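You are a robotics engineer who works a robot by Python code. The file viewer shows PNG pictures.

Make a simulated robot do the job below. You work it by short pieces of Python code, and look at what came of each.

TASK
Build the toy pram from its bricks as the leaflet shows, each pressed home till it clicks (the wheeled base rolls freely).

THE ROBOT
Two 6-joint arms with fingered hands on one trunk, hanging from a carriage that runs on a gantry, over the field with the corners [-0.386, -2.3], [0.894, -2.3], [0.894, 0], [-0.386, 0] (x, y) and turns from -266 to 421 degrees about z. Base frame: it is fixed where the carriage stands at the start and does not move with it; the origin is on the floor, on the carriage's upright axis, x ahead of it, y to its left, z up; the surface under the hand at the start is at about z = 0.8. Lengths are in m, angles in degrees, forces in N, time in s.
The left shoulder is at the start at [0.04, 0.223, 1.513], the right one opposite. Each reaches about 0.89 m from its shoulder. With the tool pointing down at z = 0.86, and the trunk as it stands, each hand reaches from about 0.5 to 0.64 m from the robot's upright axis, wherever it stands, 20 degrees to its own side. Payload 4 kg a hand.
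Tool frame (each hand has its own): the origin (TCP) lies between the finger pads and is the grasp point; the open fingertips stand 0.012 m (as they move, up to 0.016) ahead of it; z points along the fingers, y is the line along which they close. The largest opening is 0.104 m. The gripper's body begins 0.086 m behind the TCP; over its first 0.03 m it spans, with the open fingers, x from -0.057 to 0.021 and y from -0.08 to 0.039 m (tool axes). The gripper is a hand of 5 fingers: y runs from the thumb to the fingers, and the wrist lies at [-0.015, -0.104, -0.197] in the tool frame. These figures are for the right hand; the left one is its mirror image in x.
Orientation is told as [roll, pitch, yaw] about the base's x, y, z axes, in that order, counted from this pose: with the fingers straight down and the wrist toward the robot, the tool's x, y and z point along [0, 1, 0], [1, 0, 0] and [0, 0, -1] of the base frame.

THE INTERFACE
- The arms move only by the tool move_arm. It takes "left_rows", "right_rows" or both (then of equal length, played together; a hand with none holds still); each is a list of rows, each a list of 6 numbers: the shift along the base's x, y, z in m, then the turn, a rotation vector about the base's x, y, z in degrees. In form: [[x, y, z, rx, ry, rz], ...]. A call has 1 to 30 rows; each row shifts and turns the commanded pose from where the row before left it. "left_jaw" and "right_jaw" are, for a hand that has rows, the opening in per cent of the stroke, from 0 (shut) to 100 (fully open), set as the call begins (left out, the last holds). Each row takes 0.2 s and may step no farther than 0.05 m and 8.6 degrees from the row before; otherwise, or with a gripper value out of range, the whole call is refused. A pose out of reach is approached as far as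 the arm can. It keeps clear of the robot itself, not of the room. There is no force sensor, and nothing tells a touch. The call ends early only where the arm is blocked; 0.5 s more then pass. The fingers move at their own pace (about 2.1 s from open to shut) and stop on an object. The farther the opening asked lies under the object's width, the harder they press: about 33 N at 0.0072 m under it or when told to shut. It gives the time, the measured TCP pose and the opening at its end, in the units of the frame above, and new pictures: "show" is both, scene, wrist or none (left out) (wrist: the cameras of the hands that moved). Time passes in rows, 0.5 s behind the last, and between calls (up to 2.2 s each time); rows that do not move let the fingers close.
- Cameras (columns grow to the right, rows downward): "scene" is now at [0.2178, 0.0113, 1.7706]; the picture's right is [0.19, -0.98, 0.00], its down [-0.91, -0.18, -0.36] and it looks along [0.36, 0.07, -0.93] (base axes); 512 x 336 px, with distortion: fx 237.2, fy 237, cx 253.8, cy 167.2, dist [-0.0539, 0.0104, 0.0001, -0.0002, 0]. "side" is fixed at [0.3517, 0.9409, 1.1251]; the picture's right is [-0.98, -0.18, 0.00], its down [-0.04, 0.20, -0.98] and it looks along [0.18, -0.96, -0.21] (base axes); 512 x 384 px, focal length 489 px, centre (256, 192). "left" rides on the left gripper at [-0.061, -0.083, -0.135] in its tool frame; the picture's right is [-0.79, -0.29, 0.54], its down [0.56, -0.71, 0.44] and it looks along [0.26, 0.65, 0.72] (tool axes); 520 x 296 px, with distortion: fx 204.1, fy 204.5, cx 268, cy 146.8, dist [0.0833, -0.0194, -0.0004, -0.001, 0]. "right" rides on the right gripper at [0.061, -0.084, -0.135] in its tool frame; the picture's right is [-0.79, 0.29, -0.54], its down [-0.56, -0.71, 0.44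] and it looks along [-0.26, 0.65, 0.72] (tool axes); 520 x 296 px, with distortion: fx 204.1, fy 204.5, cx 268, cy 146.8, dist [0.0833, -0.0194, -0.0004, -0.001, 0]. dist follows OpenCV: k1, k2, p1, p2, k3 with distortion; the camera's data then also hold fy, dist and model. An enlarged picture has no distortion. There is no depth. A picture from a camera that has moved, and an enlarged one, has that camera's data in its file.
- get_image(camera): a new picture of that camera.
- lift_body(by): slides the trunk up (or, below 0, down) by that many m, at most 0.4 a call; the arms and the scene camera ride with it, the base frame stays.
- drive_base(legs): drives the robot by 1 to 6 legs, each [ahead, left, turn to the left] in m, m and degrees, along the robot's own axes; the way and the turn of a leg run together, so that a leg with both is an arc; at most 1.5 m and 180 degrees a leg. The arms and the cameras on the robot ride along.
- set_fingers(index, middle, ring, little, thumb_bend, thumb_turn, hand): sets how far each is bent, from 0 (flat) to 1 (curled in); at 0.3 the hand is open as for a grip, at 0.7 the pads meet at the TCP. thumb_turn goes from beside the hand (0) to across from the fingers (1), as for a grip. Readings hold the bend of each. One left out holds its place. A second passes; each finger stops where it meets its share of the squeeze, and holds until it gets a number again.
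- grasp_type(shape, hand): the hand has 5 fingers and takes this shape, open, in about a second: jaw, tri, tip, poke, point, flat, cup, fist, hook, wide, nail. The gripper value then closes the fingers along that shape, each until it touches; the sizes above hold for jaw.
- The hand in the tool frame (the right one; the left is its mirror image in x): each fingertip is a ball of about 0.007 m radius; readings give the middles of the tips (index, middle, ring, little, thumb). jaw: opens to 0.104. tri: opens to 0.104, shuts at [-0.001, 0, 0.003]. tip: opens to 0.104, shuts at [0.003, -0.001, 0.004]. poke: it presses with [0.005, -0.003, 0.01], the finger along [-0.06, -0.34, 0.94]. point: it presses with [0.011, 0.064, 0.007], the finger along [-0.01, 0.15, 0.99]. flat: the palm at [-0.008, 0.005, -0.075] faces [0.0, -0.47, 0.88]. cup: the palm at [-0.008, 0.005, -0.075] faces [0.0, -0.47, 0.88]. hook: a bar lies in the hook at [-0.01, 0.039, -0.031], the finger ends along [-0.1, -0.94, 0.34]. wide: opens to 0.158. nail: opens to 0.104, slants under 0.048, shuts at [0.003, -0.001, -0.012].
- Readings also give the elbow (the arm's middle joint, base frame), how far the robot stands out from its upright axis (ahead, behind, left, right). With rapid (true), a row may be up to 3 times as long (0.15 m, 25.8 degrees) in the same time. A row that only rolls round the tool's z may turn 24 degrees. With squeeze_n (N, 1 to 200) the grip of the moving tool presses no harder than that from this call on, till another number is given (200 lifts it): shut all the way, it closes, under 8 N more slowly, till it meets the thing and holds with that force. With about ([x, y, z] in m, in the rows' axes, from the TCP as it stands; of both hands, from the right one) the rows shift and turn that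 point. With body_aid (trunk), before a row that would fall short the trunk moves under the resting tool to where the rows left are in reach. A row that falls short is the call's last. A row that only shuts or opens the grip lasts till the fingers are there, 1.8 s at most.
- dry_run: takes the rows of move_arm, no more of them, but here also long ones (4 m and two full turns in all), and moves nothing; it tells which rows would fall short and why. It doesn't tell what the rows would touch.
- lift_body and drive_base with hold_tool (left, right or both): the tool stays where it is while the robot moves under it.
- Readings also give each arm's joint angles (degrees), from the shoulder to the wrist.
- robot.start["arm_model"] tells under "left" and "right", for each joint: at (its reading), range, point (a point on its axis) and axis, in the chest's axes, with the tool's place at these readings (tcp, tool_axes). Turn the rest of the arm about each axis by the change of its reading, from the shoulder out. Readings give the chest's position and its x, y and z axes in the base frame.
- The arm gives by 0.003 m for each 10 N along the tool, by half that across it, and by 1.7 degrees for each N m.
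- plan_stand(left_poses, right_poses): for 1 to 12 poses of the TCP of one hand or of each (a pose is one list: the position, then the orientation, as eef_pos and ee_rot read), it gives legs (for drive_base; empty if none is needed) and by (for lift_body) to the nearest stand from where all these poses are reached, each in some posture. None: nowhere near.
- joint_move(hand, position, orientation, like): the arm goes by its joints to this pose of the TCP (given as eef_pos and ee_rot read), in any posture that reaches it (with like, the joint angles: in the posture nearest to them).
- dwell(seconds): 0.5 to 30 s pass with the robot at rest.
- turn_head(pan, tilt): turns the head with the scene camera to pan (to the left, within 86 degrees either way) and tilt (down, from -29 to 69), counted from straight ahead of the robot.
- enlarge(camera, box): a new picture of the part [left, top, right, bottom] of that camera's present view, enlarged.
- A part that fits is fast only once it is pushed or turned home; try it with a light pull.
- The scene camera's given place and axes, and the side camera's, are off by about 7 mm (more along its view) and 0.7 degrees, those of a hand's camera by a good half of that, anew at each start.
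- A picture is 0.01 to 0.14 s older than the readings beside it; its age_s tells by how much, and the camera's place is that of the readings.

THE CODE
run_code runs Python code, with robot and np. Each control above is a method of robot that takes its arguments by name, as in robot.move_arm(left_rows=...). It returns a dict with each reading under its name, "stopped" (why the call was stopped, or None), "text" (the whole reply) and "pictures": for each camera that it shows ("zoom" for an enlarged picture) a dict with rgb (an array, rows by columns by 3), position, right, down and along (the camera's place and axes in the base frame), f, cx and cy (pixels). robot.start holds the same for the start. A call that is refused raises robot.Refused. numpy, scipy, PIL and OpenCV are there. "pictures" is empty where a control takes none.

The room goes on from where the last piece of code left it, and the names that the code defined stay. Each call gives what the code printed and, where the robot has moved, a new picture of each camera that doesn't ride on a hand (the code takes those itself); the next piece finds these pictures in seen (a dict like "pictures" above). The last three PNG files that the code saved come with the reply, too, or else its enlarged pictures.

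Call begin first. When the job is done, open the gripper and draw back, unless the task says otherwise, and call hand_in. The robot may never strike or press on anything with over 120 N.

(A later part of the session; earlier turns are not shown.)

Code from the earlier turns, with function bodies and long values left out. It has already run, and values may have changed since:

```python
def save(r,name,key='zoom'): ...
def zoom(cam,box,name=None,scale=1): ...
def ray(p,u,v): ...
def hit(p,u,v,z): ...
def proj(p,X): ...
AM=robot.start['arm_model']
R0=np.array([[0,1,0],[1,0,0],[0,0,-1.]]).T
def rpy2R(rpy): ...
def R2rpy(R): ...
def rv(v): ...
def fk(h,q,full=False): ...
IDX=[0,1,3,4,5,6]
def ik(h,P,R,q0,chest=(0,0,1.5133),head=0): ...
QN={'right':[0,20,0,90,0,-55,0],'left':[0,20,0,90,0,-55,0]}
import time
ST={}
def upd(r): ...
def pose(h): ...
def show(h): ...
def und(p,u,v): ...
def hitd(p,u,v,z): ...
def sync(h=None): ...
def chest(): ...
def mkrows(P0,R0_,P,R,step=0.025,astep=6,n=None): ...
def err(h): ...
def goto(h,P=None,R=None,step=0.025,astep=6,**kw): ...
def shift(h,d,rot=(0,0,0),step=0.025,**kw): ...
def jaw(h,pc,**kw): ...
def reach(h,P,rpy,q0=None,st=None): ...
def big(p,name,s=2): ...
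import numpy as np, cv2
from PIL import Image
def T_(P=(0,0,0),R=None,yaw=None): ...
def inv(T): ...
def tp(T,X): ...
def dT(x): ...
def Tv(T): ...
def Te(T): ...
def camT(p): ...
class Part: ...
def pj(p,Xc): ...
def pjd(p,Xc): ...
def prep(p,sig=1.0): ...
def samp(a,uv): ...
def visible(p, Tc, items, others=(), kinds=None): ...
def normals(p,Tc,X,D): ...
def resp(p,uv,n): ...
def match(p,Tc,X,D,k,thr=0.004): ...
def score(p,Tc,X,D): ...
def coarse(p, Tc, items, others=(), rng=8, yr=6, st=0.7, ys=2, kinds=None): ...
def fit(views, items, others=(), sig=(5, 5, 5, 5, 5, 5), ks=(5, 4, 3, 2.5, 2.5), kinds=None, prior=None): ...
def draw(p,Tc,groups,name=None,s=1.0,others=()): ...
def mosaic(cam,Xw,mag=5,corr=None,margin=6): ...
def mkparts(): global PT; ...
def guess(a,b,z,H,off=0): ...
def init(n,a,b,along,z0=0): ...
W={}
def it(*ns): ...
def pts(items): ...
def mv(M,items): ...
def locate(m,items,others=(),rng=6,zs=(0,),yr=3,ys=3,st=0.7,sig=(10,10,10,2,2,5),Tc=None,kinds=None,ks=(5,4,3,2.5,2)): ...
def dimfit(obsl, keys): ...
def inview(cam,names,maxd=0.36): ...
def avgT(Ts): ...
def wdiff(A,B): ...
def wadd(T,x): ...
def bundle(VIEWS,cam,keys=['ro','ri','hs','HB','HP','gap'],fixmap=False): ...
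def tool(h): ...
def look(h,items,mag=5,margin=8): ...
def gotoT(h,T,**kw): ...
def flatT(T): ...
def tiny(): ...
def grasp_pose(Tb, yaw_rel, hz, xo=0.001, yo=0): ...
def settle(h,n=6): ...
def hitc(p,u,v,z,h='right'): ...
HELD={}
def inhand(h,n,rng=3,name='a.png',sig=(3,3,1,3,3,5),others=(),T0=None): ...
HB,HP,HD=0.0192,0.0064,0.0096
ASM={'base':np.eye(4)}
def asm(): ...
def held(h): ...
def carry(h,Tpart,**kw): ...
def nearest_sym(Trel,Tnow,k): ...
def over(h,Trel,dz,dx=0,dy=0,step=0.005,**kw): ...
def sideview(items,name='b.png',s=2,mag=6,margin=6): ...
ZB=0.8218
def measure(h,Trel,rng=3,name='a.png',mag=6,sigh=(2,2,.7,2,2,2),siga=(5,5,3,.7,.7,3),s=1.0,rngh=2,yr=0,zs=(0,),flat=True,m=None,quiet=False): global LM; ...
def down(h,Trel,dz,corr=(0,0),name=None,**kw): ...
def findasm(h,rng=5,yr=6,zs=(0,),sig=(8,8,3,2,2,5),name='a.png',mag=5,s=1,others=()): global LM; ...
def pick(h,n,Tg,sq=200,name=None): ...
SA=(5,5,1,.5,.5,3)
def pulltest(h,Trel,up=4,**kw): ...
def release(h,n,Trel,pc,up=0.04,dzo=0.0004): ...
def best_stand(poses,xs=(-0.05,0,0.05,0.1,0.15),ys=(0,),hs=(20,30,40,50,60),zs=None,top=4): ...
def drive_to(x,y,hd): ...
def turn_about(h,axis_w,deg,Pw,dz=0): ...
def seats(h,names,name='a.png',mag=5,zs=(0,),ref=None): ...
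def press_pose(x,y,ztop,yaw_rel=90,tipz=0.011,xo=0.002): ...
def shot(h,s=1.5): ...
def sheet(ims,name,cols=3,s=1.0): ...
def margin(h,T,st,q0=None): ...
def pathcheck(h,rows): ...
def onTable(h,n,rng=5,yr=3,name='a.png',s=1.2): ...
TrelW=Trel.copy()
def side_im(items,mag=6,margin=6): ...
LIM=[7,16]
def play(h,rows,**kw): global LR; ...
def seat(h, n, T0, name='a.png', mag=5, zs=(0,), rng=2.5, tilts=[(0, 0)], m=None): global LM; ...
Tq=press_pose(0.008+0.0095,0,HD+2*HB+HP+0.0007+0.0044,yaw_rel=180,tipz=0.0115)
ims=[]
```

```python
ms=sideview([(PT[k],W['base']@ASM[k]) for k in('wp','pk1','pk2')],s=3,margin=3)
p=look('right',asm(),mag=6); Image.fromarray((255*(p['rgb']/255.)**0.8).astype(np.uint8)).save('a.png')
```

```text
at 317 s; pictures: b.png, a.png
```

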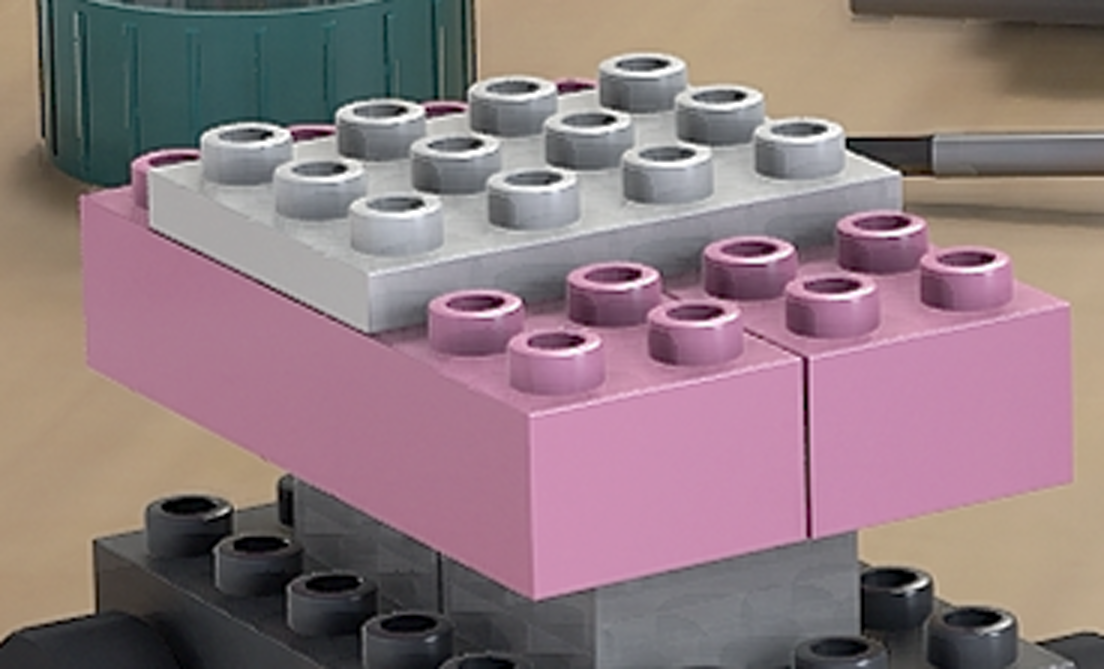

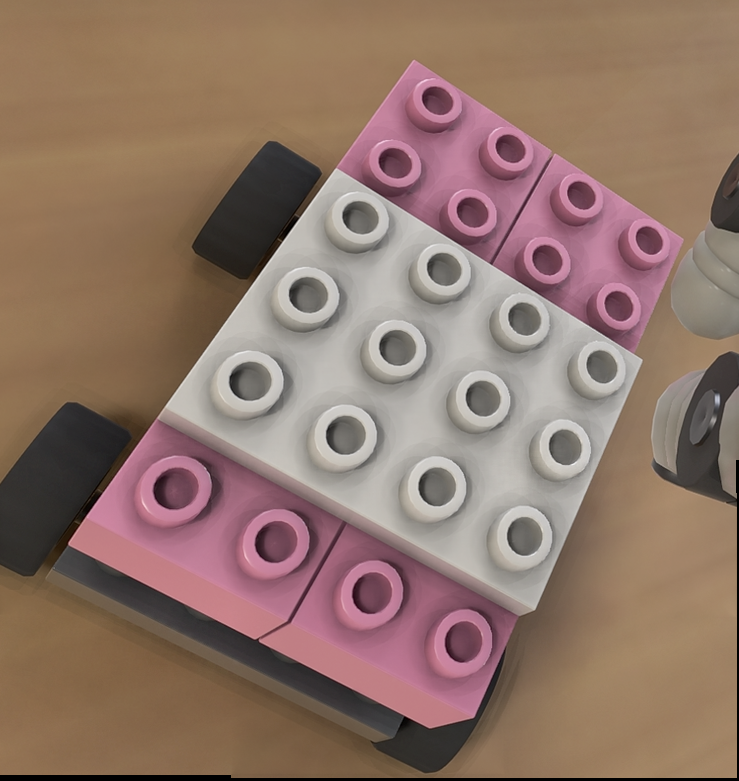

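```python
Tq=press_pose(0.008+0.008,0.014,HD+2*HB+HP+0.0044,yaw_rel=180,tipz=0.0115)
gotoT('right',T_((0,0,0.015))@Tq); gotoT('right',T_((0,0,0.001))@Tq,step=0.005); print(err('right'))
for i in range(4):
    shift('right',[0,0,-0.0035],step=0.002); print(err('right'),[ST['right_fingertips'][k] for k in (0,1,4)])
shift('right',[0,0,0.015],step=0.003); shift('right',[0,0,0.025],step=0.008); goto('right',(0.605,0.105,0.925),[0,0,135])
d=seat('right','wp',TrelW,zs=(-2,0,2),name=None); ms=sideview([(PT[k],W['base']@ASM[k]) for k in('wp','pk1','pk2')],s=3,margin=3)
```

```text
(array([ 0.1, -0.2,  2.6]), array([-0.14,  0.14,  0.19]))
(array([0.2, 1.1, 2.9]), array([-0.14,  0.14,  0.19])) [[0.0063, 0.0097, 0.0041], [-0.0105, 0.0089, 0.0041], [-0.0004, -0.0106, 0.0036]]
(array([0.3, 0.7, 6.7]), array([-0.07,  0.07,  0.19])) [[0.006, 0.0096, 0.0037], [-0.0102, 0.0088, 0.0033], [0.0003, -0.0112, 0.0039]]
(array([2. , 1.4, 9.9]), array([-0.07,  0.21,  0.29])) [[0.0061, 0.0073, 0.0029], [-0.0094, 0.0089, 0.0031], [-0.0003, -0.0115, 0.0033]]
(array([ 2.9,  2.2, 13.7]), array([0.  , 0.28, 0.29])) [[0.0061, 0.0066, 0.0038], [-0.0099, 0.0075, 0.0035], [0.0005, -0.0094, 0.0029]]
base [581.84  86.15 819.47  -0.36  -0.03 -44.91] 0.95 
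 wp [-0.09  0.02  0.19  0.05  0.11  0.01] 606 0.99  corner gaps [(32, 32, 0.2), (32, -32, 0.1), (-16, 32, 0.3), (-16, -32, 0.2)]
at 325 s; pictures: scene, side, b.png
```

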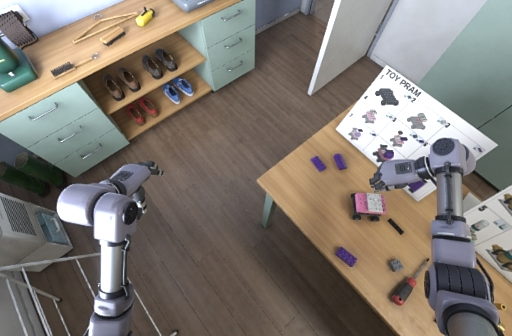

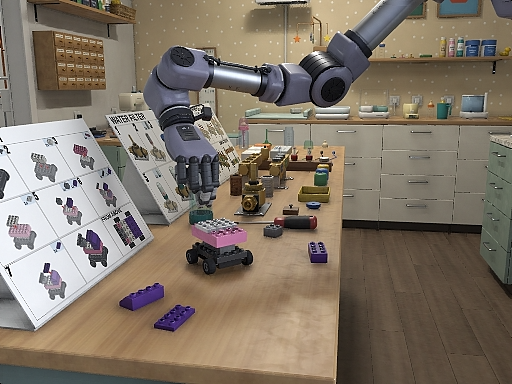

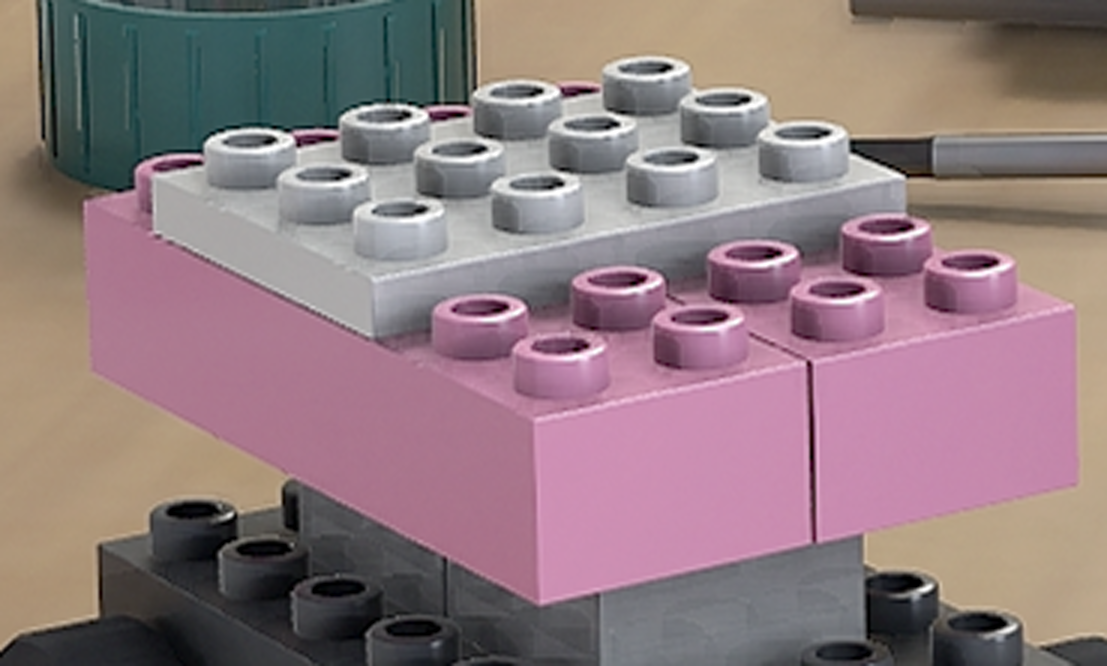

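```python
ASM['wp']=T_((0,0,0.0002))@TrelW
# wheel centres from the hand picture: rectify onto the plane of the axles
m=LM; B=W['base']; g=np.arange(-70,70,0.2)*1e-3; gy=np.arange(-60,10,0.2)*1e-3
def rect(m,z):
    X=np.array([[x,y,z] for y in gy[::-1] for x in g]); uv=pj(m,tp(inv(m['T'])@B,X)); return samp(m['rgb'],uv).reshape(len(gy),len(g),3)
m=look('right',asm(),mag=4,margin=30); im=rect(m,-0.007).copy()
for x in (-48,-40,-32,0,32,40,48): cv2.line(im,(int((x+70)*5),0),(int((x+70)*5),350),(0,255,0),1)
Image.fromarray(im).resize((1050,525)).save('a.png')
Tg=grasp_pose(W['pu'],90,0.017); Tp=grasp_pose(W['base']@T_((-0.032,0,HD+2*HB)),90,0.017)
print(best_stand([('right',Tg),('right',T_((0,0,0.12))@Tg),('right',Tp),('right',T_((0,0,0.05))@Tp)],xs=(-0.03,0.03),hs=(30,40,49),top=6))
```

```text
[(16.0, -0.03, 0, 1.392, 40), (11.8, -0.03, 0, 1.392, 49), (8.5, 0.03, 0, 1.392, 40), (4.8, 0.03, 0, 1.392, 49), (4.0, -0.03, 0, 1.392, 30), (-1.3, 0.03, 0, 1.392, 30)]
at 325 s; pictures: a.png
```

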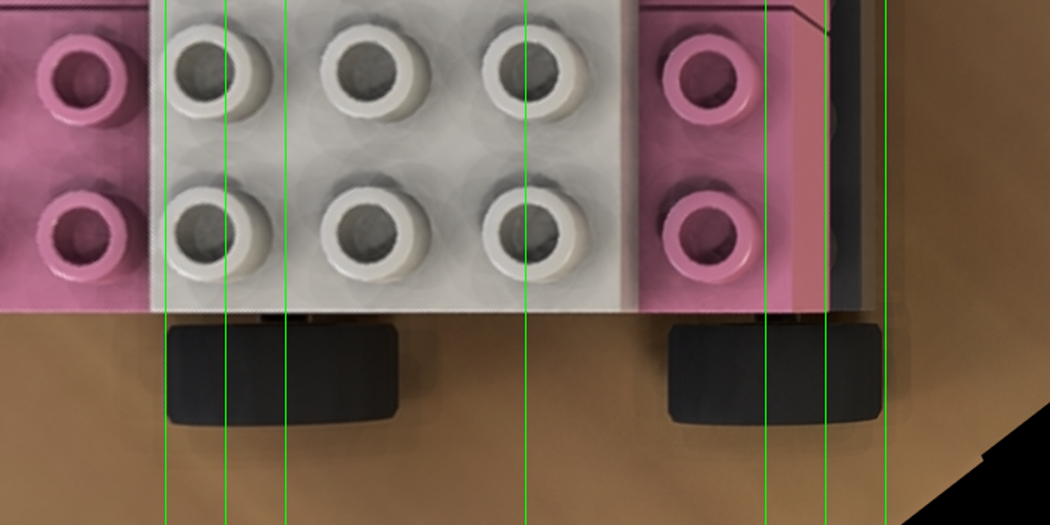

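```python
LIM[:]=[8,18]
Tg=grasp_pose(W['pu'],90,0.017)
gotoT('right',T_((0,0,0.11))@Tg,right_jaw=76); gotoT('right',T_((0,0,0.045))@Tg); print(settle('right',4)); show('right')
m=onTable('right','pu')
```

```text
(array([ 0.48,  0.69,  1.88, -0.32, -0.08,  0.02]), array([0.3 , 0.57, 0.15, 0.05, 0.04, 0.  ]))
right [0.3997 0.0194 0.8635] [0.0, 0.3, 99.1] w 0.0785 q [-29.5, 34.9, 0.0, 120.2, 53.0, -56.3, -40.8]
pu [399.74  19.44 800.03  -0.08   0.04   9.06] 480 0.88
at 330 s; pictures: scene, side, a.png
```

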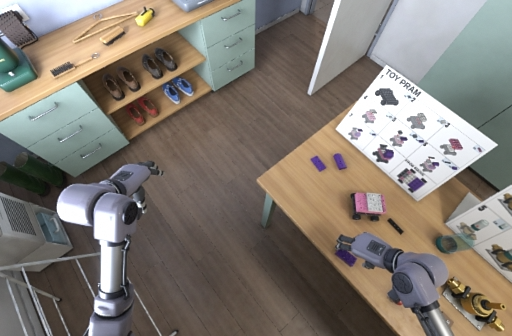

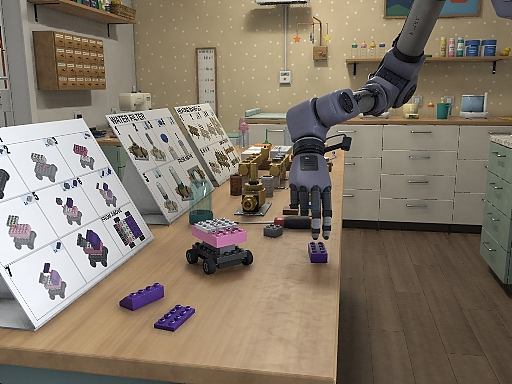

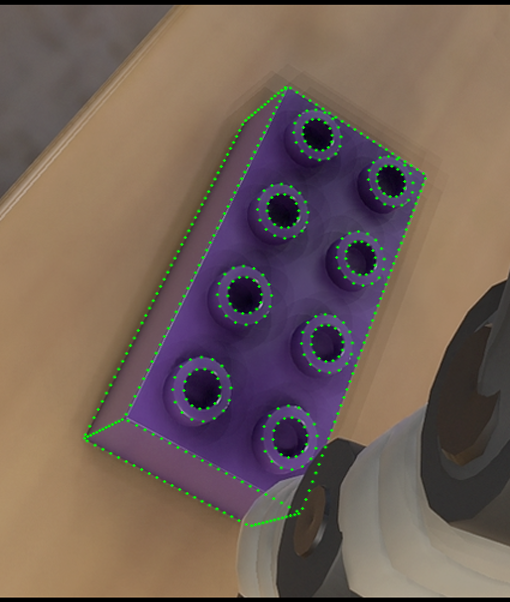

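```python
Tg=grasp_pose(W['pu'],90,0.0165,xo=0.0,yo=0.001); pick('right','pu',Tg)
shift('right',[0,0,0.11],step=0.015)
Trel=nearest_sym(T_((-0.032,0,HD+2*HB)),T_(yaw=-54)@held('right')[0][1],2)
over('right',Trel,35,dx=45,step=0.02); over('right',Trel,22,dx=45,step=0.008)
d=measure('right',Trel,yr=3,rng=5,siga=SA,mag=5,name=None)
over('right',Trel,20,step=0.01); over('right',Trel,15,dx=-1.5); d=measure('right',Trel,yr=1.5,siga=SA,mag=5)
```

```text
right [0.3996 0.0197 0.8167] [0.0, -0.2, 99.2] w 0.0486 q [-26.4, 28.9, 0.0, 111.6, 53.7, -55.8, -49.8]
[[0.0093, 0.0362, 0.0041], [-0.0099, 0.0366, 0.004], [-0.0272, -0.0076, -0.0644], [-0.0423, -0.0086, -0.0685], [-0.0004, -0.0353, 0.0029]]
pu [400.32  20.63 798.59  -0.43  -0.24   9.77] in tool [  0.08  -0.77 -17.94  -0.43  -0.24 -89.29] {'n': 473, 'inl': 0.72, 'med': 0.25, 'sd': array([0.08, 0.16, 0.19, 0.16, 0.13, 0.08])}
  held [  0.44  -0.08 -18.25  -0.31  -0.33 -90.81] 0.74  base [580.64  87.1  820.89  -0.49   0.33 -45.13] 0.81
OFFSET [45.41  0.44 20.35  0.25 -0.43 -1.3 ]  arm err [0.3 1.3 1.5] [ 0.01 -0.18  0.12]
  held [  0.5   -0.73 -18.32  -0.36  -0.46 -89.83] 0.75  base [581.05  87.84 821.17  -0.02  -0.01 -45.14] 0.42
OFFSET [-0.24 -0.24 14.83 -0.51  0.22  1.  ]  arm err [ 0.7 -0.1  1. ] [ 0.22 -0.16  0.12]
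at 341 s; pictures: scene, side, a.png
```

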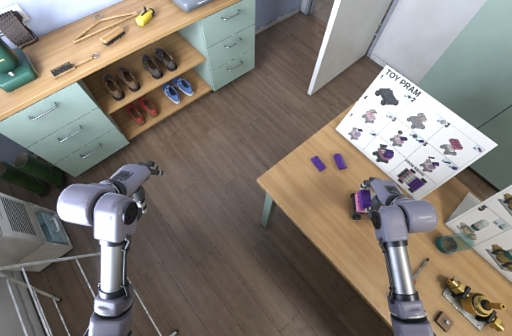

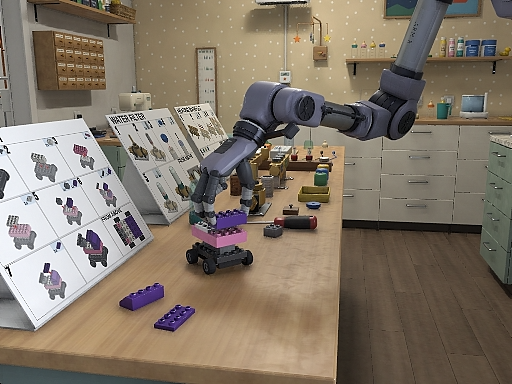

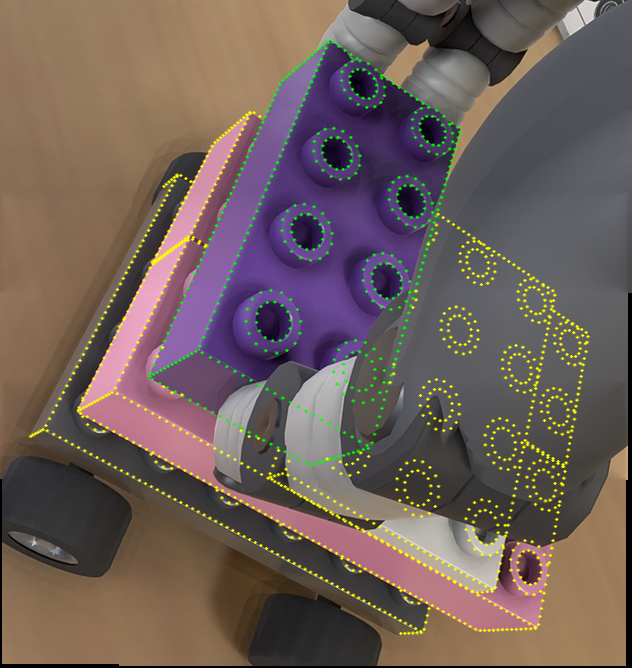

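```python
HELD['right']=('pu',HELD['right'][1]@T_(yaw=-0.4))
over('right',Trel,8,dx=-1.2); d=measure('right',Trel,yr=1.5,siga=SA,mag=5,name=None)
over('right',Trel,5.4,dx=-0.7); d=measure('right',Trel,yr=1.5,siga=SA,mag=5,name=None)
d=down('right',Trel,0.3,(-d[0]*.9,-d[1]*.9),yr=1.5,mag=5)
ms=sideview(asm()+held('right'),s=2)
```

```text
held [  0.52  -0.77 -18.36  -0.34  -0.5  -89.85] 0.74  base [582.62  86.97 820.61  -0.08  -0.48 -44.95] 0.4
OFFSET [-2.43 -0.42  8.81  0.08  0.42  0.19]  arm err [-0.9  1.1  1.6] [ 0.51 -0.   -0.08]
  held [  0.58  -0.81 -18.43  -0.34  -0.5  -89.81] 0.7  base [582.51  86.81 820.63  -0.83  -0.19 -45.22] 0.44
OFFSET [-0.96 -0.6   5.14  0.74 -0.29  0.3 ]  arm err [-1.3 -0.3  1.3] [ 0.44 -0.19  0.1 ]
  held [  0.49  -0.54 -18.34  -0.35  -0.41 -90.12] 0.74  base [582.54  87.16 821.13  -0.24  -0.2  -45.21] 0.38
OFFSET [-0.13  0.13  4.44  0.15 -0.19 -0.02]  arm err [-1.3  0.3  1.1] [ 0.51 -0.12  0.11]
at 343 s; pictures: scene, side, b.png
```

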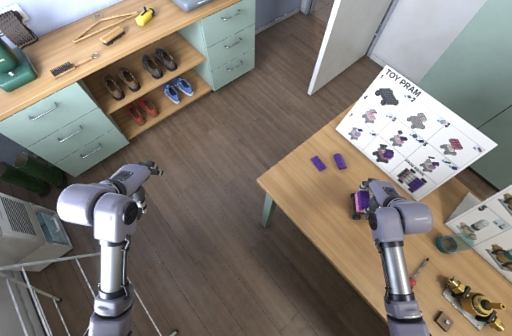

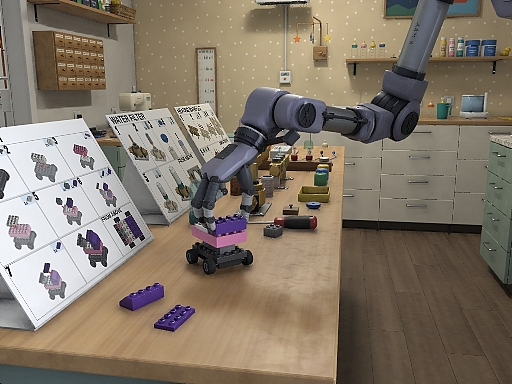

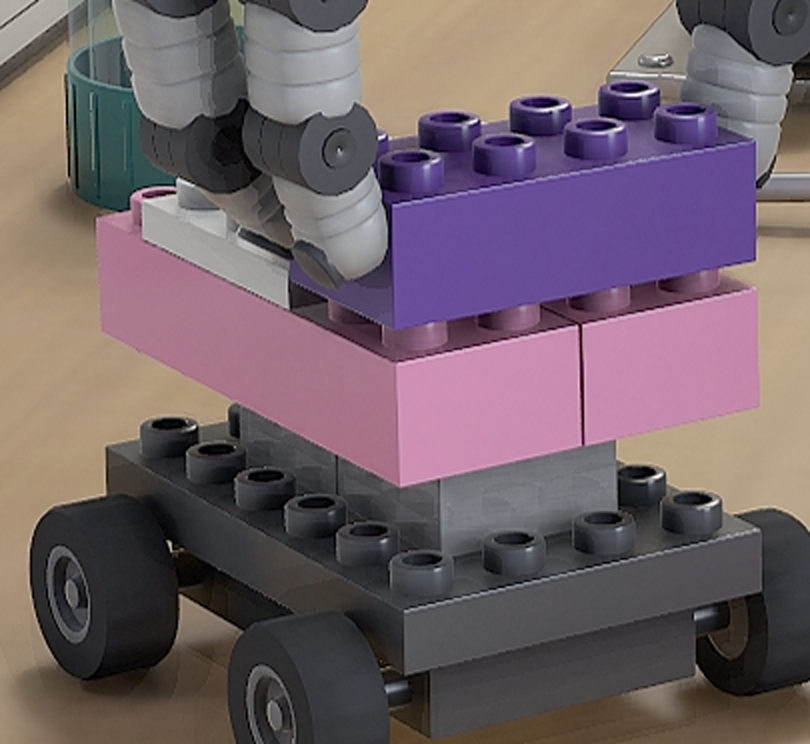

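```python
ims=[]
for dz in (2,2.5,2.5,2.5):
    d=down('right',Trel,dz,yr=1.5,mag=5,zs=(-1,1),siga=(5,5,3,.7,1.5,3)); ims.append(side_im(asm()+held('right')))
    if abs(Te(W['base'])[4])>2.5: break
sheet(ims,'b.png',2,1.1)
```

```text
held [  0.37  -0.46 -18.22  -0.48  -0.24 -90.25] 0.74  base [582.23  87.07 820.16  -0.32  -0.21 -45.39] 0.38
OFFSET [-0.05  0.13  3.53  0.09 -0.    0.04]  arm err [ 0.3 -0.   1.8] [ 0.51 -0.12  0.11]
  held [ -0.27  -0.52 -17.9   -0.64  -0.3  -90.24] 0.74  base [581.81  86.64 818.33  -0.23  -0.19 -45.33] 0.38
OFFSET [-0.01  0.21  3.17 -0.16 -0.08 -0.02]  arm err [ 0.5 -1.   3.2] [ 0.36 -0.12  0.  ]
  held [ -0.57  -0.57 -17.67  -0.69  -0.38 -90.26] 0.75  base [581.55  86.38 816.26  -0.28  -0.18 -45.33] 0.38
OFFSET [ 0.02  0.22  2.96 -0.15 -0.17 -0.03]  arm err [ 0.8 -0.6  6.2] [ 0.44 -0.19  0.  ]
  held [ -1.27  -0.35 -17.33  -0.59  -0.34 -90.44] 0.72  base [580.39  85.54 813.99  -1.01  -0.15 -45.47] 0.45
OFFSET [-0.01  0.21  3.06  0.68 -0.16 -0.07]  arm err [ 1.  -0.2  8.3] [ 0.37 -0.26  0.2 ]
at 345 s; pictures: scene, side, b.png
```

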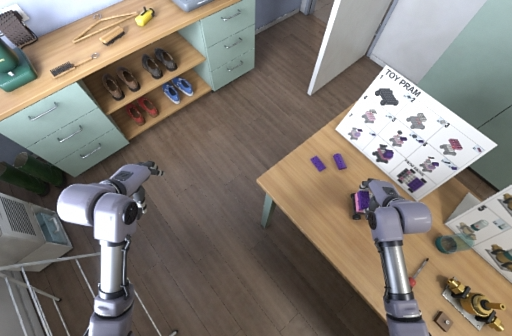

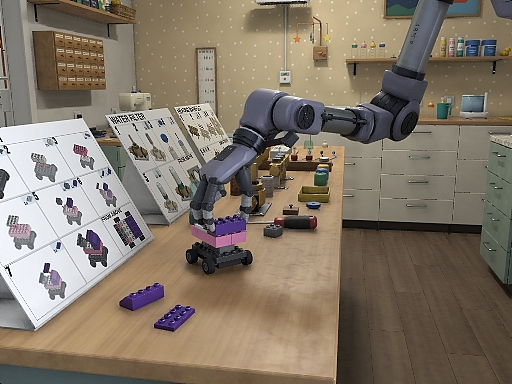

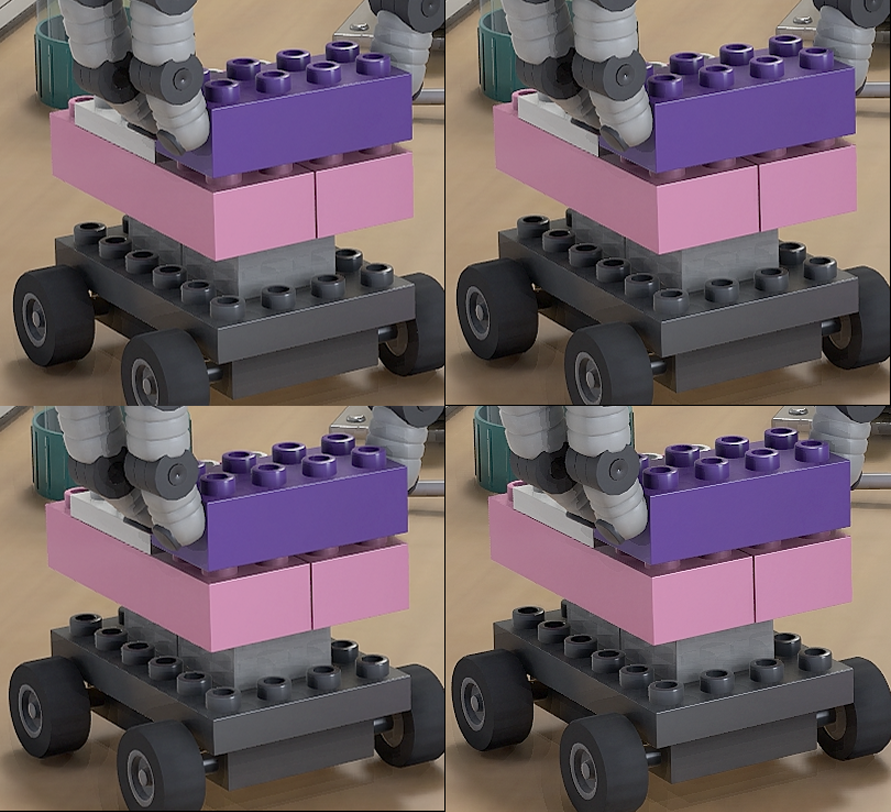

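```python
ims=[]
for dz in (2,2,2.5):
    d=down('right',Trel,dz,yr=1.5,mag=5,zs=(-1.5,0,1.5),siga=(5,5,3,.7,1.5,3),sigh=(2,2,1.5,2,2,2)); ims.append(side_im(asm()+held('right')))
    if abs(Te(W['base'])[4])>2.5: break
sheet(ims,'b.png',3,1.1)
```

```text
held [ -1.75  -0.43 -16.96  -0.32   0.11 -90.46] 0.73  base [580.43  85.5  812.96  -0.49  -0.14 -45.5 ] 0.37
OFFSET [ 0.01  0.18  2.45  0.42  0.28 -0.06]  arm err [2.  0.9 8.9] [ 0.51 -0.26  0.2 ]
  held [ -2.27  -0.09 -16.19  -0.39   0.72 -90.01] 0.63  base [580.74  85.68 812.08  -0.42   0.03 -45.08] 0.37
OFFSET [-0.56 -0.39  2.    0.28  0.72 -0.02]  arm err [2.2 0.9 9.7] [ 0.22 -0.4   0.  ]
  held [ -1.93  -0.62 -16.53  -0.32   0.25 -89.88] 0.72  base [580.74  85.65 810.64  -0.45   0.14 -44.96] 0.37
OFFSET [-0.15  0.02  0.53  0.39  0.13 -0.02]  arm err [ 0.8  0.9 10.9] [ 0.29 -0.47 -0.1 ]
at 348 s; pictures: scene, side, b.png
```

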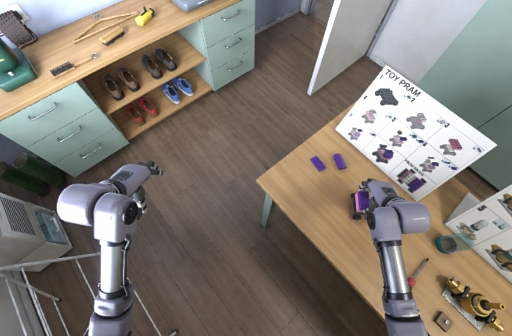

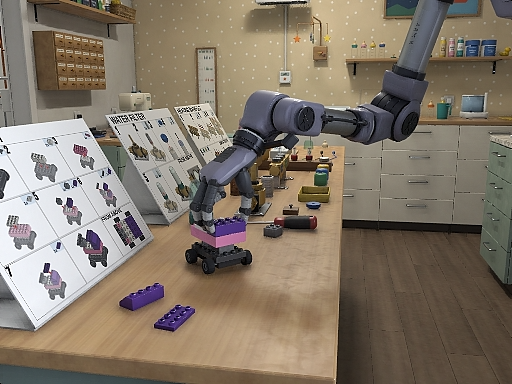

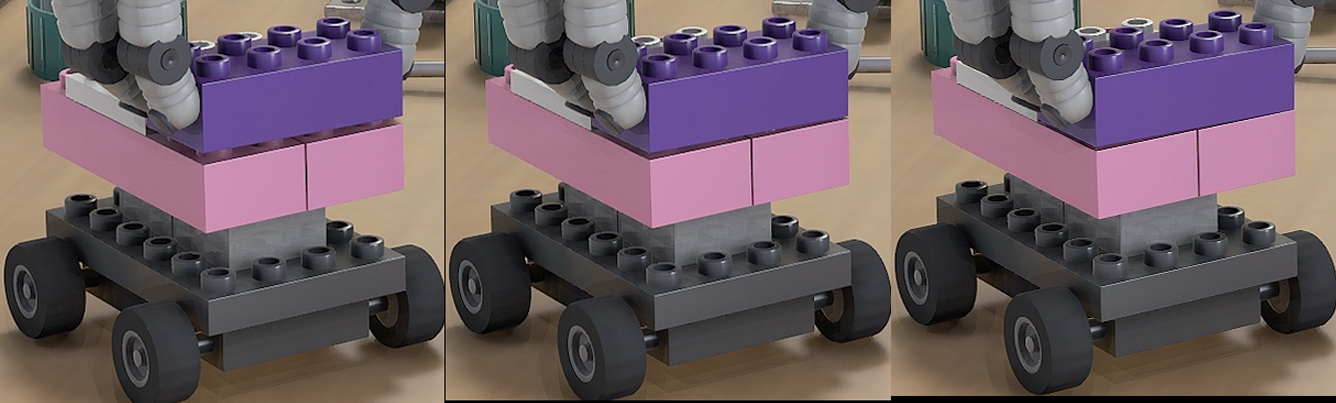

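```python
d=down('right',Trel,3,yr=1.5,mag=5,zs=(-1.5,0,1.5),siga=(5,5,3,.7,1.5,3),sigh=(2,2,1.5,2,2,2))
shift('right',[0,0,ZB-W['base'][2,3]-0.001],step=0.003); TrelP=Trel.copy()
release('right','pu',Trel,76,dzo=0.0003)
goto('right',(0.605,0.055,0.935),[0,0,45])
d=seat('right','pu',TrelP,zs=(-2,0,2),name=None); ms=sideview([(PT[k],W['base']@ASM[k]) for k in('pu','wp','pk1','pk2')],s=2.5,margin=3)
```

```text
held [ -2.43  -0.8  -15.75  -1.06   0.17 -89.78] 0.71  base [580.42  85.25 809.04  -0.39   0.13 -44.86] 0.38
OFFSET [-0.01  0.15 -0.07 -0.4   0.07 -0.02]  arm err [ 2.5  1.8 12.3] [ 0.15 -0.47  0.  ]
base [580.73  85.46 821.61  -0.62   0.01 -43.87] 0.89 
 pu [ 0.19  0.12 -0.04  0.01 -0.64 -0.02] 429 0.95  corner gaps [(-48, -32, -0.2), (-48, 32, -0.2), (-16, -32, 0.1), (-16, 32, 0.1)]
at 354 s; pictures: scene, side, b.png
```

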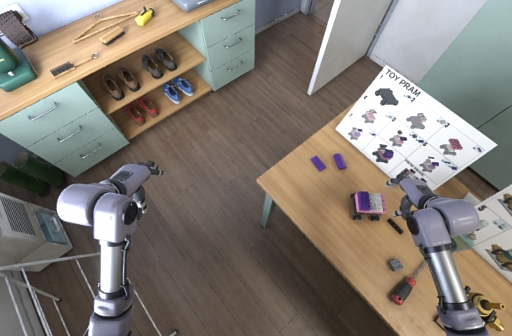

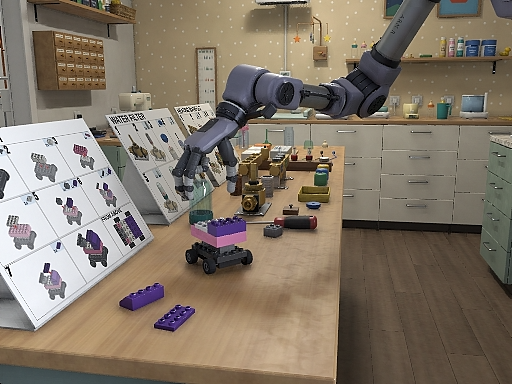

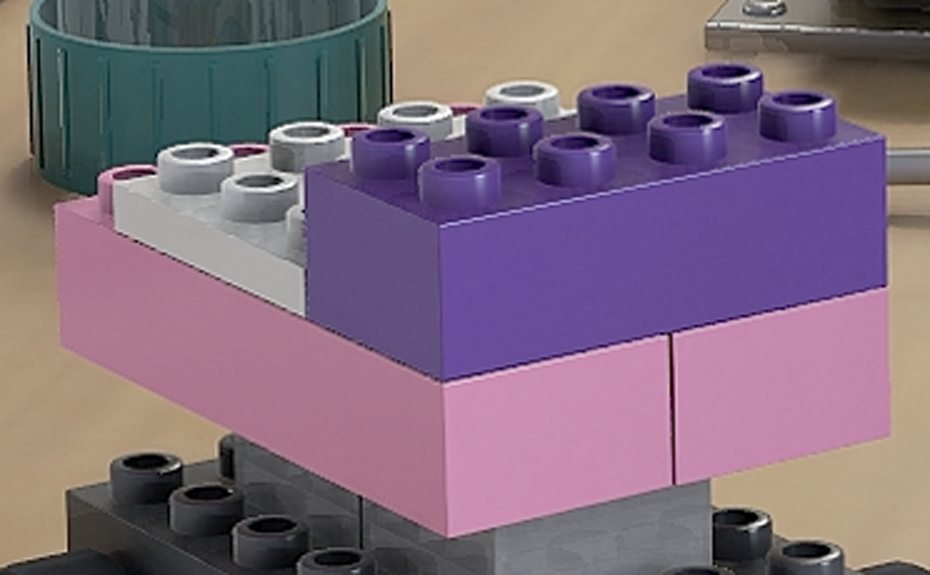

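```python
ASM['pu']=T_((0,0,0.0002))@TrelP
B=flatT(W['base']); B[2,3]=ZB
TrG=T_((0.048,0,HD+2*HB))
Tp=grasp_pose(B@TrG,90,0.018)
TIPL=np.array([-0.011,0.064,0.007])
def left_pose(Pw,yaw,pitch=0,roll=0):
    R=rv([0,0,yaw])@rv([0,pitch,0])@rv([roll,0,0])@R0; return T_(np.array(Pw)-R@TIPL,R)
Ph=tp(B,np.array([-0.032,0,HD+3*HB+0.001]))
res=[]
for x in (-0.03,0.03,0.09):
  for z in (1.392,1.45):
    for hd in (15,22,29,36):
        st=(x,0,z,hd); mr=min(margin('right',T,st)[0] for T in (Tp,T_((0,0,0.05))@Tp))
        if mr<3: continue
        for yaw in (-30,-45,-60,-80):
            for pitch in (0,-15):
                Tl=left_pose(Ph,yaw,pitch); ml=min(margin('left',T,st)[0] for T in (Tl,T_((0,0,0.05))@Tl))
                res.append((round(min(mr,ml),1),round(mr,1),round(ml,1),st,yaw,pitch))
res.sort(reverse=True)
for r_ in res[:12]: print(r_)
Tg=grasp_pose(W['dg'],0,0.018); print(Te(W['dg']),R2rpy(Tg[:3,:3]))
print(best_stand([('right',Tg),('right',T_((0,0,0.11))@Tg)],xs=(-0.03,0.03,0.09),hs=(15,22,29,36),top=6))
```

```text
(np.float64(-2.0), np.float64(14.3), np.float64(-2.0), (-0.03, 0, 1.45, 29), -45, -15)
(np.float64(-3.8), np.float64(5.3), np.float64(-3.8), (0.09, 0, 1.45, 29), -45, -15)
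(np.float64(-4.2), np.float64(18.3), np.float64(-4.2), (0.03, 0, 1.45, 36), -60, -15)
(np.float64(-4.3), np.float64(13.8), np.float64(-4.3), (0.09, 0, 1.392, 36), -80, -15)
(np.float64(-4.3), np.float64(6.9), np.float64(-4.3), (-0.03, 0, 1.45, 22), -60, -15)
(np.float64(-4.7), np.float64(10.6), np.float64(-4.7), (0.03, 0, 1.392, 29), -80, -15)
(np.float64(-5.2), np.float64(10.6), np.float64(-5.2), (0.03, 0, 1.392, 29), -80, 0)
(np.float64(-5.6), np.float64(6.4), np.float64(-5.6), (-0.03, 0, 1.392, 22), -45, 0)
(np.float64(-5.7), np.float64(13.4), np.float64(-5.7), (0.09, 0, 1.45, 36), -60, -15)
(np.float64(-5.7), np.float64(5.3), np.float64(-5.7), (0.09, 0, 1.45, 29), -80, 0)
(np.float64(-5.8), np.float64(14.6), np.float64(-5.8), (-0.03, 0, 1.392, 29), -45, -15)
(np.float64(-5.8), np.float64(13.4), np.float64(-5.8), (0.09, 0, 1.45, 36), -80, -15)
[ 503.58 -114.52  799.8     0.      0.    -24.39] [  0.     0.   -24.39]
[(19.0, -0.03, 0, 1.392, 36), (13.4, 0.03, 0, 1.392, 36), (12.2, -0.03, 0, 1.392, 29), (5.1, 0.03, 0, 1.392, 29), (3.5, -0.03, 0, 1.392, 22), (3.3, 0.09, 0, 1.392, 36)]
at 354 s; pictures: none, as the robot has not moved
```

```python
res=[]; t0=time.time()
for x in (0.0,0.07,0.14):
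  for z in (1.392,1.46):
    for hd in (22,29,36,43):
        st=(x,0,z,hd); mr=min(margin('right',T,st)[0] for T in (Tp,T_((0,0,0.05))@Tp))
        if mr<5: continue
        for yaw in (-30,-50,-70):
            for pitch in (-20,-35,-50):
                Tl=left_pose(Ph,yaw,pitch); ml,q=margin('left',Tl,st,q0=[20,0,0,60,0,-60,0])
                res.append((round(float(min(mr,ml)),1),round(float(mr),1),round(float(ml),1),st,yaw,pitch,q[IDX].round().astype(int).tolist()))
res.sort(reverse=True)
for r_ in res[:14]: print(r_)
print(time.time()-t0)
```

```text
(1.5, 7.4, 1.5, (0.07, 0, 1.46, 29), -30, -50, [21, -10, 30, 105, -57, -136])
(1.4, 6.7, 1.4, (0.07, 0, 1.392, 29), -50, -50, [24, -10, 43, 85, -72, -112])
(-0.2, 16.0, -0.2, (0.07, 0, 1.392, 36), -70, -20, [43, -23, 30, 41, -79, -100])
(-0.5, 15.1, -0.5, (0.07, 0, 1.46, 36), -50, -20, [24, -23, 47, 39, -65, -93])
(-0.7, 15.0, -0.7, (0.14, 0, 1.46, 43), -30, -35, [0, -23, 69, 56, -61, -102])
(-0.9, 7.4, -0.9, (0.07, 0, 1.46, 29), -50, -35, [26, -12, 39, 69, -64, -108])
(-1.0, 20.0, -1.0, (0.0, 0, 1.46, 36), -30, -35, [33, -20, 21, 79, -41, -119])
(-1.0, 12.6, -1.0, (0.0, 0, 1.46, 29), -50, -20, [43, -18, 18, 53, -51, -99])
(-1.1, 16.0, -1.1, (0.07, 0, 1.392, 36), -50, -50, [35, -14, 22, 84, -71, -122])
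(-1.1, 7.6, -1.1, (0.14, 0, 1.46, 36), -30, -50, [6, -12, 52, 91, -61, -124])
(-1.1, 6.7, -1.1, (0.07, 0, 1.392, 29), -70, -35, [45, -12, 20, 65, -79, -112])
(-1.3, 6.7, -1.3, (0.14, 0, 1.392, 36), -70, -20, [22, -23, 64, 36, -95, -95])
(-1.4, 16.2, -1.4, (0.14, 0, 1.392, 43), -50, -35, [11, -23, 69, 51, -83, -96])
(-1.7, 15.1, -1.7, (0.07, 0, 1.46, 36), -50, -35, [36, -16, 21, 69, -61, -117])
21.813151359558105
at 354 s; pictures: none, as the robot has not moved
```

```python
res=[]; t0=time.time()
for x in (0.0,0.07,0.14):
  for z in (1.392,1.46):
    for hd in (22,29,36):
        st=(x,0,z,hd); mr=min(margin('right',T,st)[0] for T in (Tp,T_((0,0,0.05))@Tp))
        if mr<2: continue
        for yaw in (-30,-50,-70):
            for pitch in (0,-15,-30):
                Tl=left_pose(Ph,yaw,pitch); ml,q=margin('left',Tl,st,q0=[20,0,0,60,-130,60,90])
                res.append((round(float(min(mr,ml)),1),round(float(mr),1),round(float(ml),1),st,yaw,pitch,q[IDX].round().astype(int).tolist()))
res.sort(reverse=True)
for r_ in res[:14]: print(r_)
print(time.time()-t0)
```

```text
(4.2, 4.3, 4.2, (0.0, 0, 1.392, 22), -50, -30, [27, -7, 34, -108, 59, 70])
(3.0, 5.2, 3.0, (0.0, 0, 1.46, 22), -50, -15, [33, -8, 24, -123, 51, 75])
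(2.7, 4.3, 2.7, (0.0, 0, 1.392, 22), -50, -15, [26, -8, 50, -133, 63, 93])
(1.6, 7.4, 1.6, (0.07, 0, 1.46, 29), -50, -30, [26, -9, 21, -105, 58, 53])
(1.1, 6.7, 1.1, (0.07, 0, 1.392, 29), -50, -30, [17, -10, 50, -116, 66, 74])
(0.6, 4.3, 0.6, (0.0, 0, 1.392, 22), -70, 0, [46, -10, 25, -148, 71, 85])
(0.3, 5.2, 0.3, (0.0, 0, 1.46, 22), -50, 0, [33, -11, 36, -150, 57, 99])
(0.1, 7.6, 0.1, (0.14, 0, 1.46, 36), -50, -30, [14, -11, 39, -115, 65, 59])
(-0.1, 6.7, -0.1, (0.07, 0, 1.392, 29), -70, -15, [33, -11, 37, -136, 78, 75])
(-0.2, 7.4, -0.2, (0.07, 0, 1.46, 29), -50, -15, [20, -11, 45, -133, 60, 80])
(-0.3, 12.6, -0.3, (0.0, 0, 1.46, 29), -30, 0, [24, -19, 47, -164, 51, 118])
(-0.3, 6.7, -0.3, (0.14, 0, 1.392, 36), -70, -30, [27, -11, 34, -124, 84, 62])
(-0.3, 5.2, -0.3, (0.0, 0, 1.46, 22), -30, -15, [16, -11, 51, -134, 40, 99])
(-0.4, 21.7, -0.4, (0.0, 0, 1.392, 36), -30, -15, [18, -23, 54, -149, 52, 102])
10.593966007232666
at 354 s; pictures: none, as the robot has not moved
```

```python
def q2T(h,q):
    c,hd=chest(); p,r=fk(h,q); Rc=rv([0,0,hd]); return T_(c+Rc@p,Rc@r)
def dry(h,T):
    d=wdiff(T,tool(h)); return robot.dry_run(**{h+'_rows':[list(map(float,np.r_[d[:3]/1e3,d[3:]]))]})['text'].split('\n')[0]
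for q1 in (0,10,20,30,40):
    out=[]
    for q2 in (-9,-12,-15,-18,-21):
        t=dry('right',q2T('right',[q1,q2,0,60,10,-60,-20])); out.append(f"{q2}:{'ok' if 'every' in t else ('body' if 'body' in t.split(';')[0] else t[:70])}")
    print(q1,out)
```

```text
0 ['-9:ok', '-12:body', '-15:body', '-18:body', '-21:body']
10 ['-9:ok', '-12:body', '-15:body', '-18:body', '-21:body']
20 ['-9:ok', '-12:body', '-15:body', '-18:body', '-21:body']
30 ['-9:ok', '-12:ok', '-15:ok', '-18:body', '-21:body']
40 ['-9:ok', '-12:ok', '-15:ok', '-18:ok', '-21:body']
at 354 s; pictures: scene, side
```

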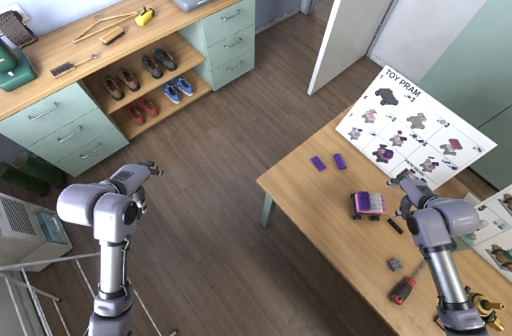

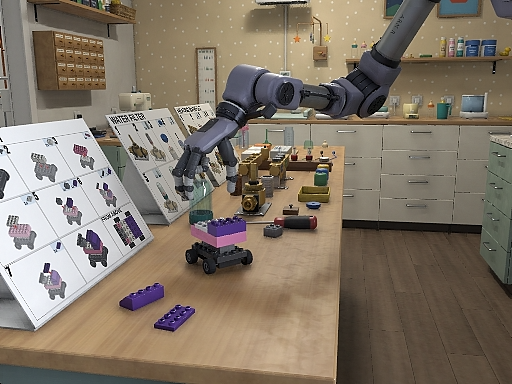

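```python
def margin(h,T,st,q0=None):
    q,e=ik(h,T[:3,3],T[:3,:3],QN[h] if q0 is None else q0,np.array(st[:3]),st[3]); rg=np.array(AM[h]['range'],float)[IDX]; rg[1,0]=np.interp(q[0],[20,30,40],[-11,-15.5,-18.5]); rg[2,0]=12
    mg=min(np.minimum(q[IDX]-rg[:,0],rg[:,1]-q[IDX]).min(),abs(q[5])-15)
    return (mg if e<1 else -e/5-1),q
res=[]; t0=time.time()
for pyaw,pp_ in ((-44,(0.581,0.0855)),(-10,(0.575,0.06))):
  Bq=T_((*pp_,ZB),yaw=pyaw); Tp=grasp_pose(Bq@TrG,90,0.018); Ph=tp(Bq,np.array([-0.032,0,HD+3*HB+0.001]))
  for x in (-0.05,0.0,0.05):
    for z in (1.30,1.392):
      for hd in (4,10,16,22):
        st=(x,0,z,hd); mr=min(margin('right',T,st)[0] for T in (Tp,T_((0,0,0.04))@Tp))
        if mr<2: continue
        for yaw in (-40,-60,-80):
            for pitch in (0,-20):
              for q0 in ([20,0,0,60,-130,60,90],[20,0,0,60,40,-60,-80]):
                Tl=left_pose(Ph,yaw,pitch); ml,q=margin('left',Tl,st,q0=q0)
                res.append((round(float(min(mr,ml)),1),pyaw,round(float(mr),1),round(float(ml),1),st,yaw,pitch,q[IDX].round().astype(int).tolist()))
res.sort(reverse=True)
for py in (-44,-10):
    for r_ in [r for r in res if r[1]==py][:7]: print(r_)
print(time.time()-t0)
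```

```text
(10.4, -44, 12.0, 10.4, (-0.05, 0, 1.3, 22), -60, -20, [44, -8, 31, -126, 70, 86])
(7.1, -44, 7.1, 12.4, (-0.05, 0, 1.392, 16), -60, 0, [46, -6, 27, -146, 65, 95])
(7.1, -44, 7.1, 9.8, (-0.05, 0, 1.392, 16), -60, -20, [43, -9, 35, 52, -66, -88])
(7.1, -44, 7.1, 7.7, (-0.05, 0, 1.392, 16), -40, -20, [24, -5, 48, -124, 49, 95])
(7.1, -44, 7.1, 7.3, (-0.05, 0, 1.392, 16), -40, 0, [31, -8, 55, -156, 64, 120])
(6.5, -44, 6.5, 15.5, (-0.05, 0, 1.3, 16), -60, -20, [38, -3, 43, -124, 72, 91])
(6.5, -44, 6.5, 11.8, (-0.05, 0, 1.3, 16), -60, 0, [43, -7, 50, -150, 82, 107])
(10.6, -10, 10.6, 13.6, (0.0, 0, 1.3, 16), -80, -20, [40, -5, 39, -127, 86, 80])
(10.1, -10, 14.1, 10.1, (-0.05, 0, 1.3, 16), -60, -20, [33, -6, 51, -128, 72, 95])
(9.7, -10, 10.9, 9.7, (0.0, 0, 1.392, 16), -80, 0, [43, -9, 33, -149, 78, 83])
(9.5, -10, 9.5, 9.9, (0.05, 0, 1.392, 22), -80, -20, [40, -8, 22, -128, 78, 64])
(8.9, -10, 8.9, 11.5, (-0.05, 0, 1.392, 16), -60, -20, [39, -6, 24, -119, 59, 75])
(8.7, -10, 14.1, 8.7, (-0.05, 0, 1.3, 16), -80, 0, [56, -10, 25, -148, 81, 87])
(8.6, -10, 8.9, 8.6, (-0.05, 0, 1.392, 16), -60, 0, [40, -10, 38, -151, 67, 100])
28.158748149871826
at 354 s; pictures: none, as the robot has not moved
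```

```python
shift('right',[0,0,0.01]); r=upd(robot.drive_base(legs=[[-0.0130,0.0152,-15]],hold_tool='right')); sync(); print(chest()); show('right')
Tg=grasp_pose(W['dg'],0,0.018,xo=0.002,yo=0.002)
gotoT('right',T_((0,0,0.11))@Tg,right_jaw=42); gotoT('right',T_((0,0,0.05))@Tg); print(settle('right',4)); show('right')
m=onTable('right','dg',rng=8,yr=4.5); big(robot.get_image(camera='right')['pictures']['right'],'b.png',1.5)
```

```text
(array([-0.0496, -0.0002,  1.3937]), np.float64(34.19542312493892))
right [0.6069 0.0558 0.9458] [0.3, -0.2, 44.8] w 0.0769 q [17.0, 11.5, 0.0, 91.5, 18.3, -71.8, -10.2]
(array([-1.38, -0.13, -0.05, -0.08, -0.18,  0.09]), array([0.11, 0.21, 0.25, 0.  , 0.  , 0.  ]))
right [ 0.505  -0.1139  0.8675] [0.0, -0.2, -24.3] w 0.0439 q [-8.9, 8.9, 0.0, 100.6, -24.3, -73.8, 64.5]
dg [ 506.49 -110.54  799.32   -0.01    0.02  -23.08] 291 0.84
at 364 s; pictures: scene, side, a.png, b.png
```

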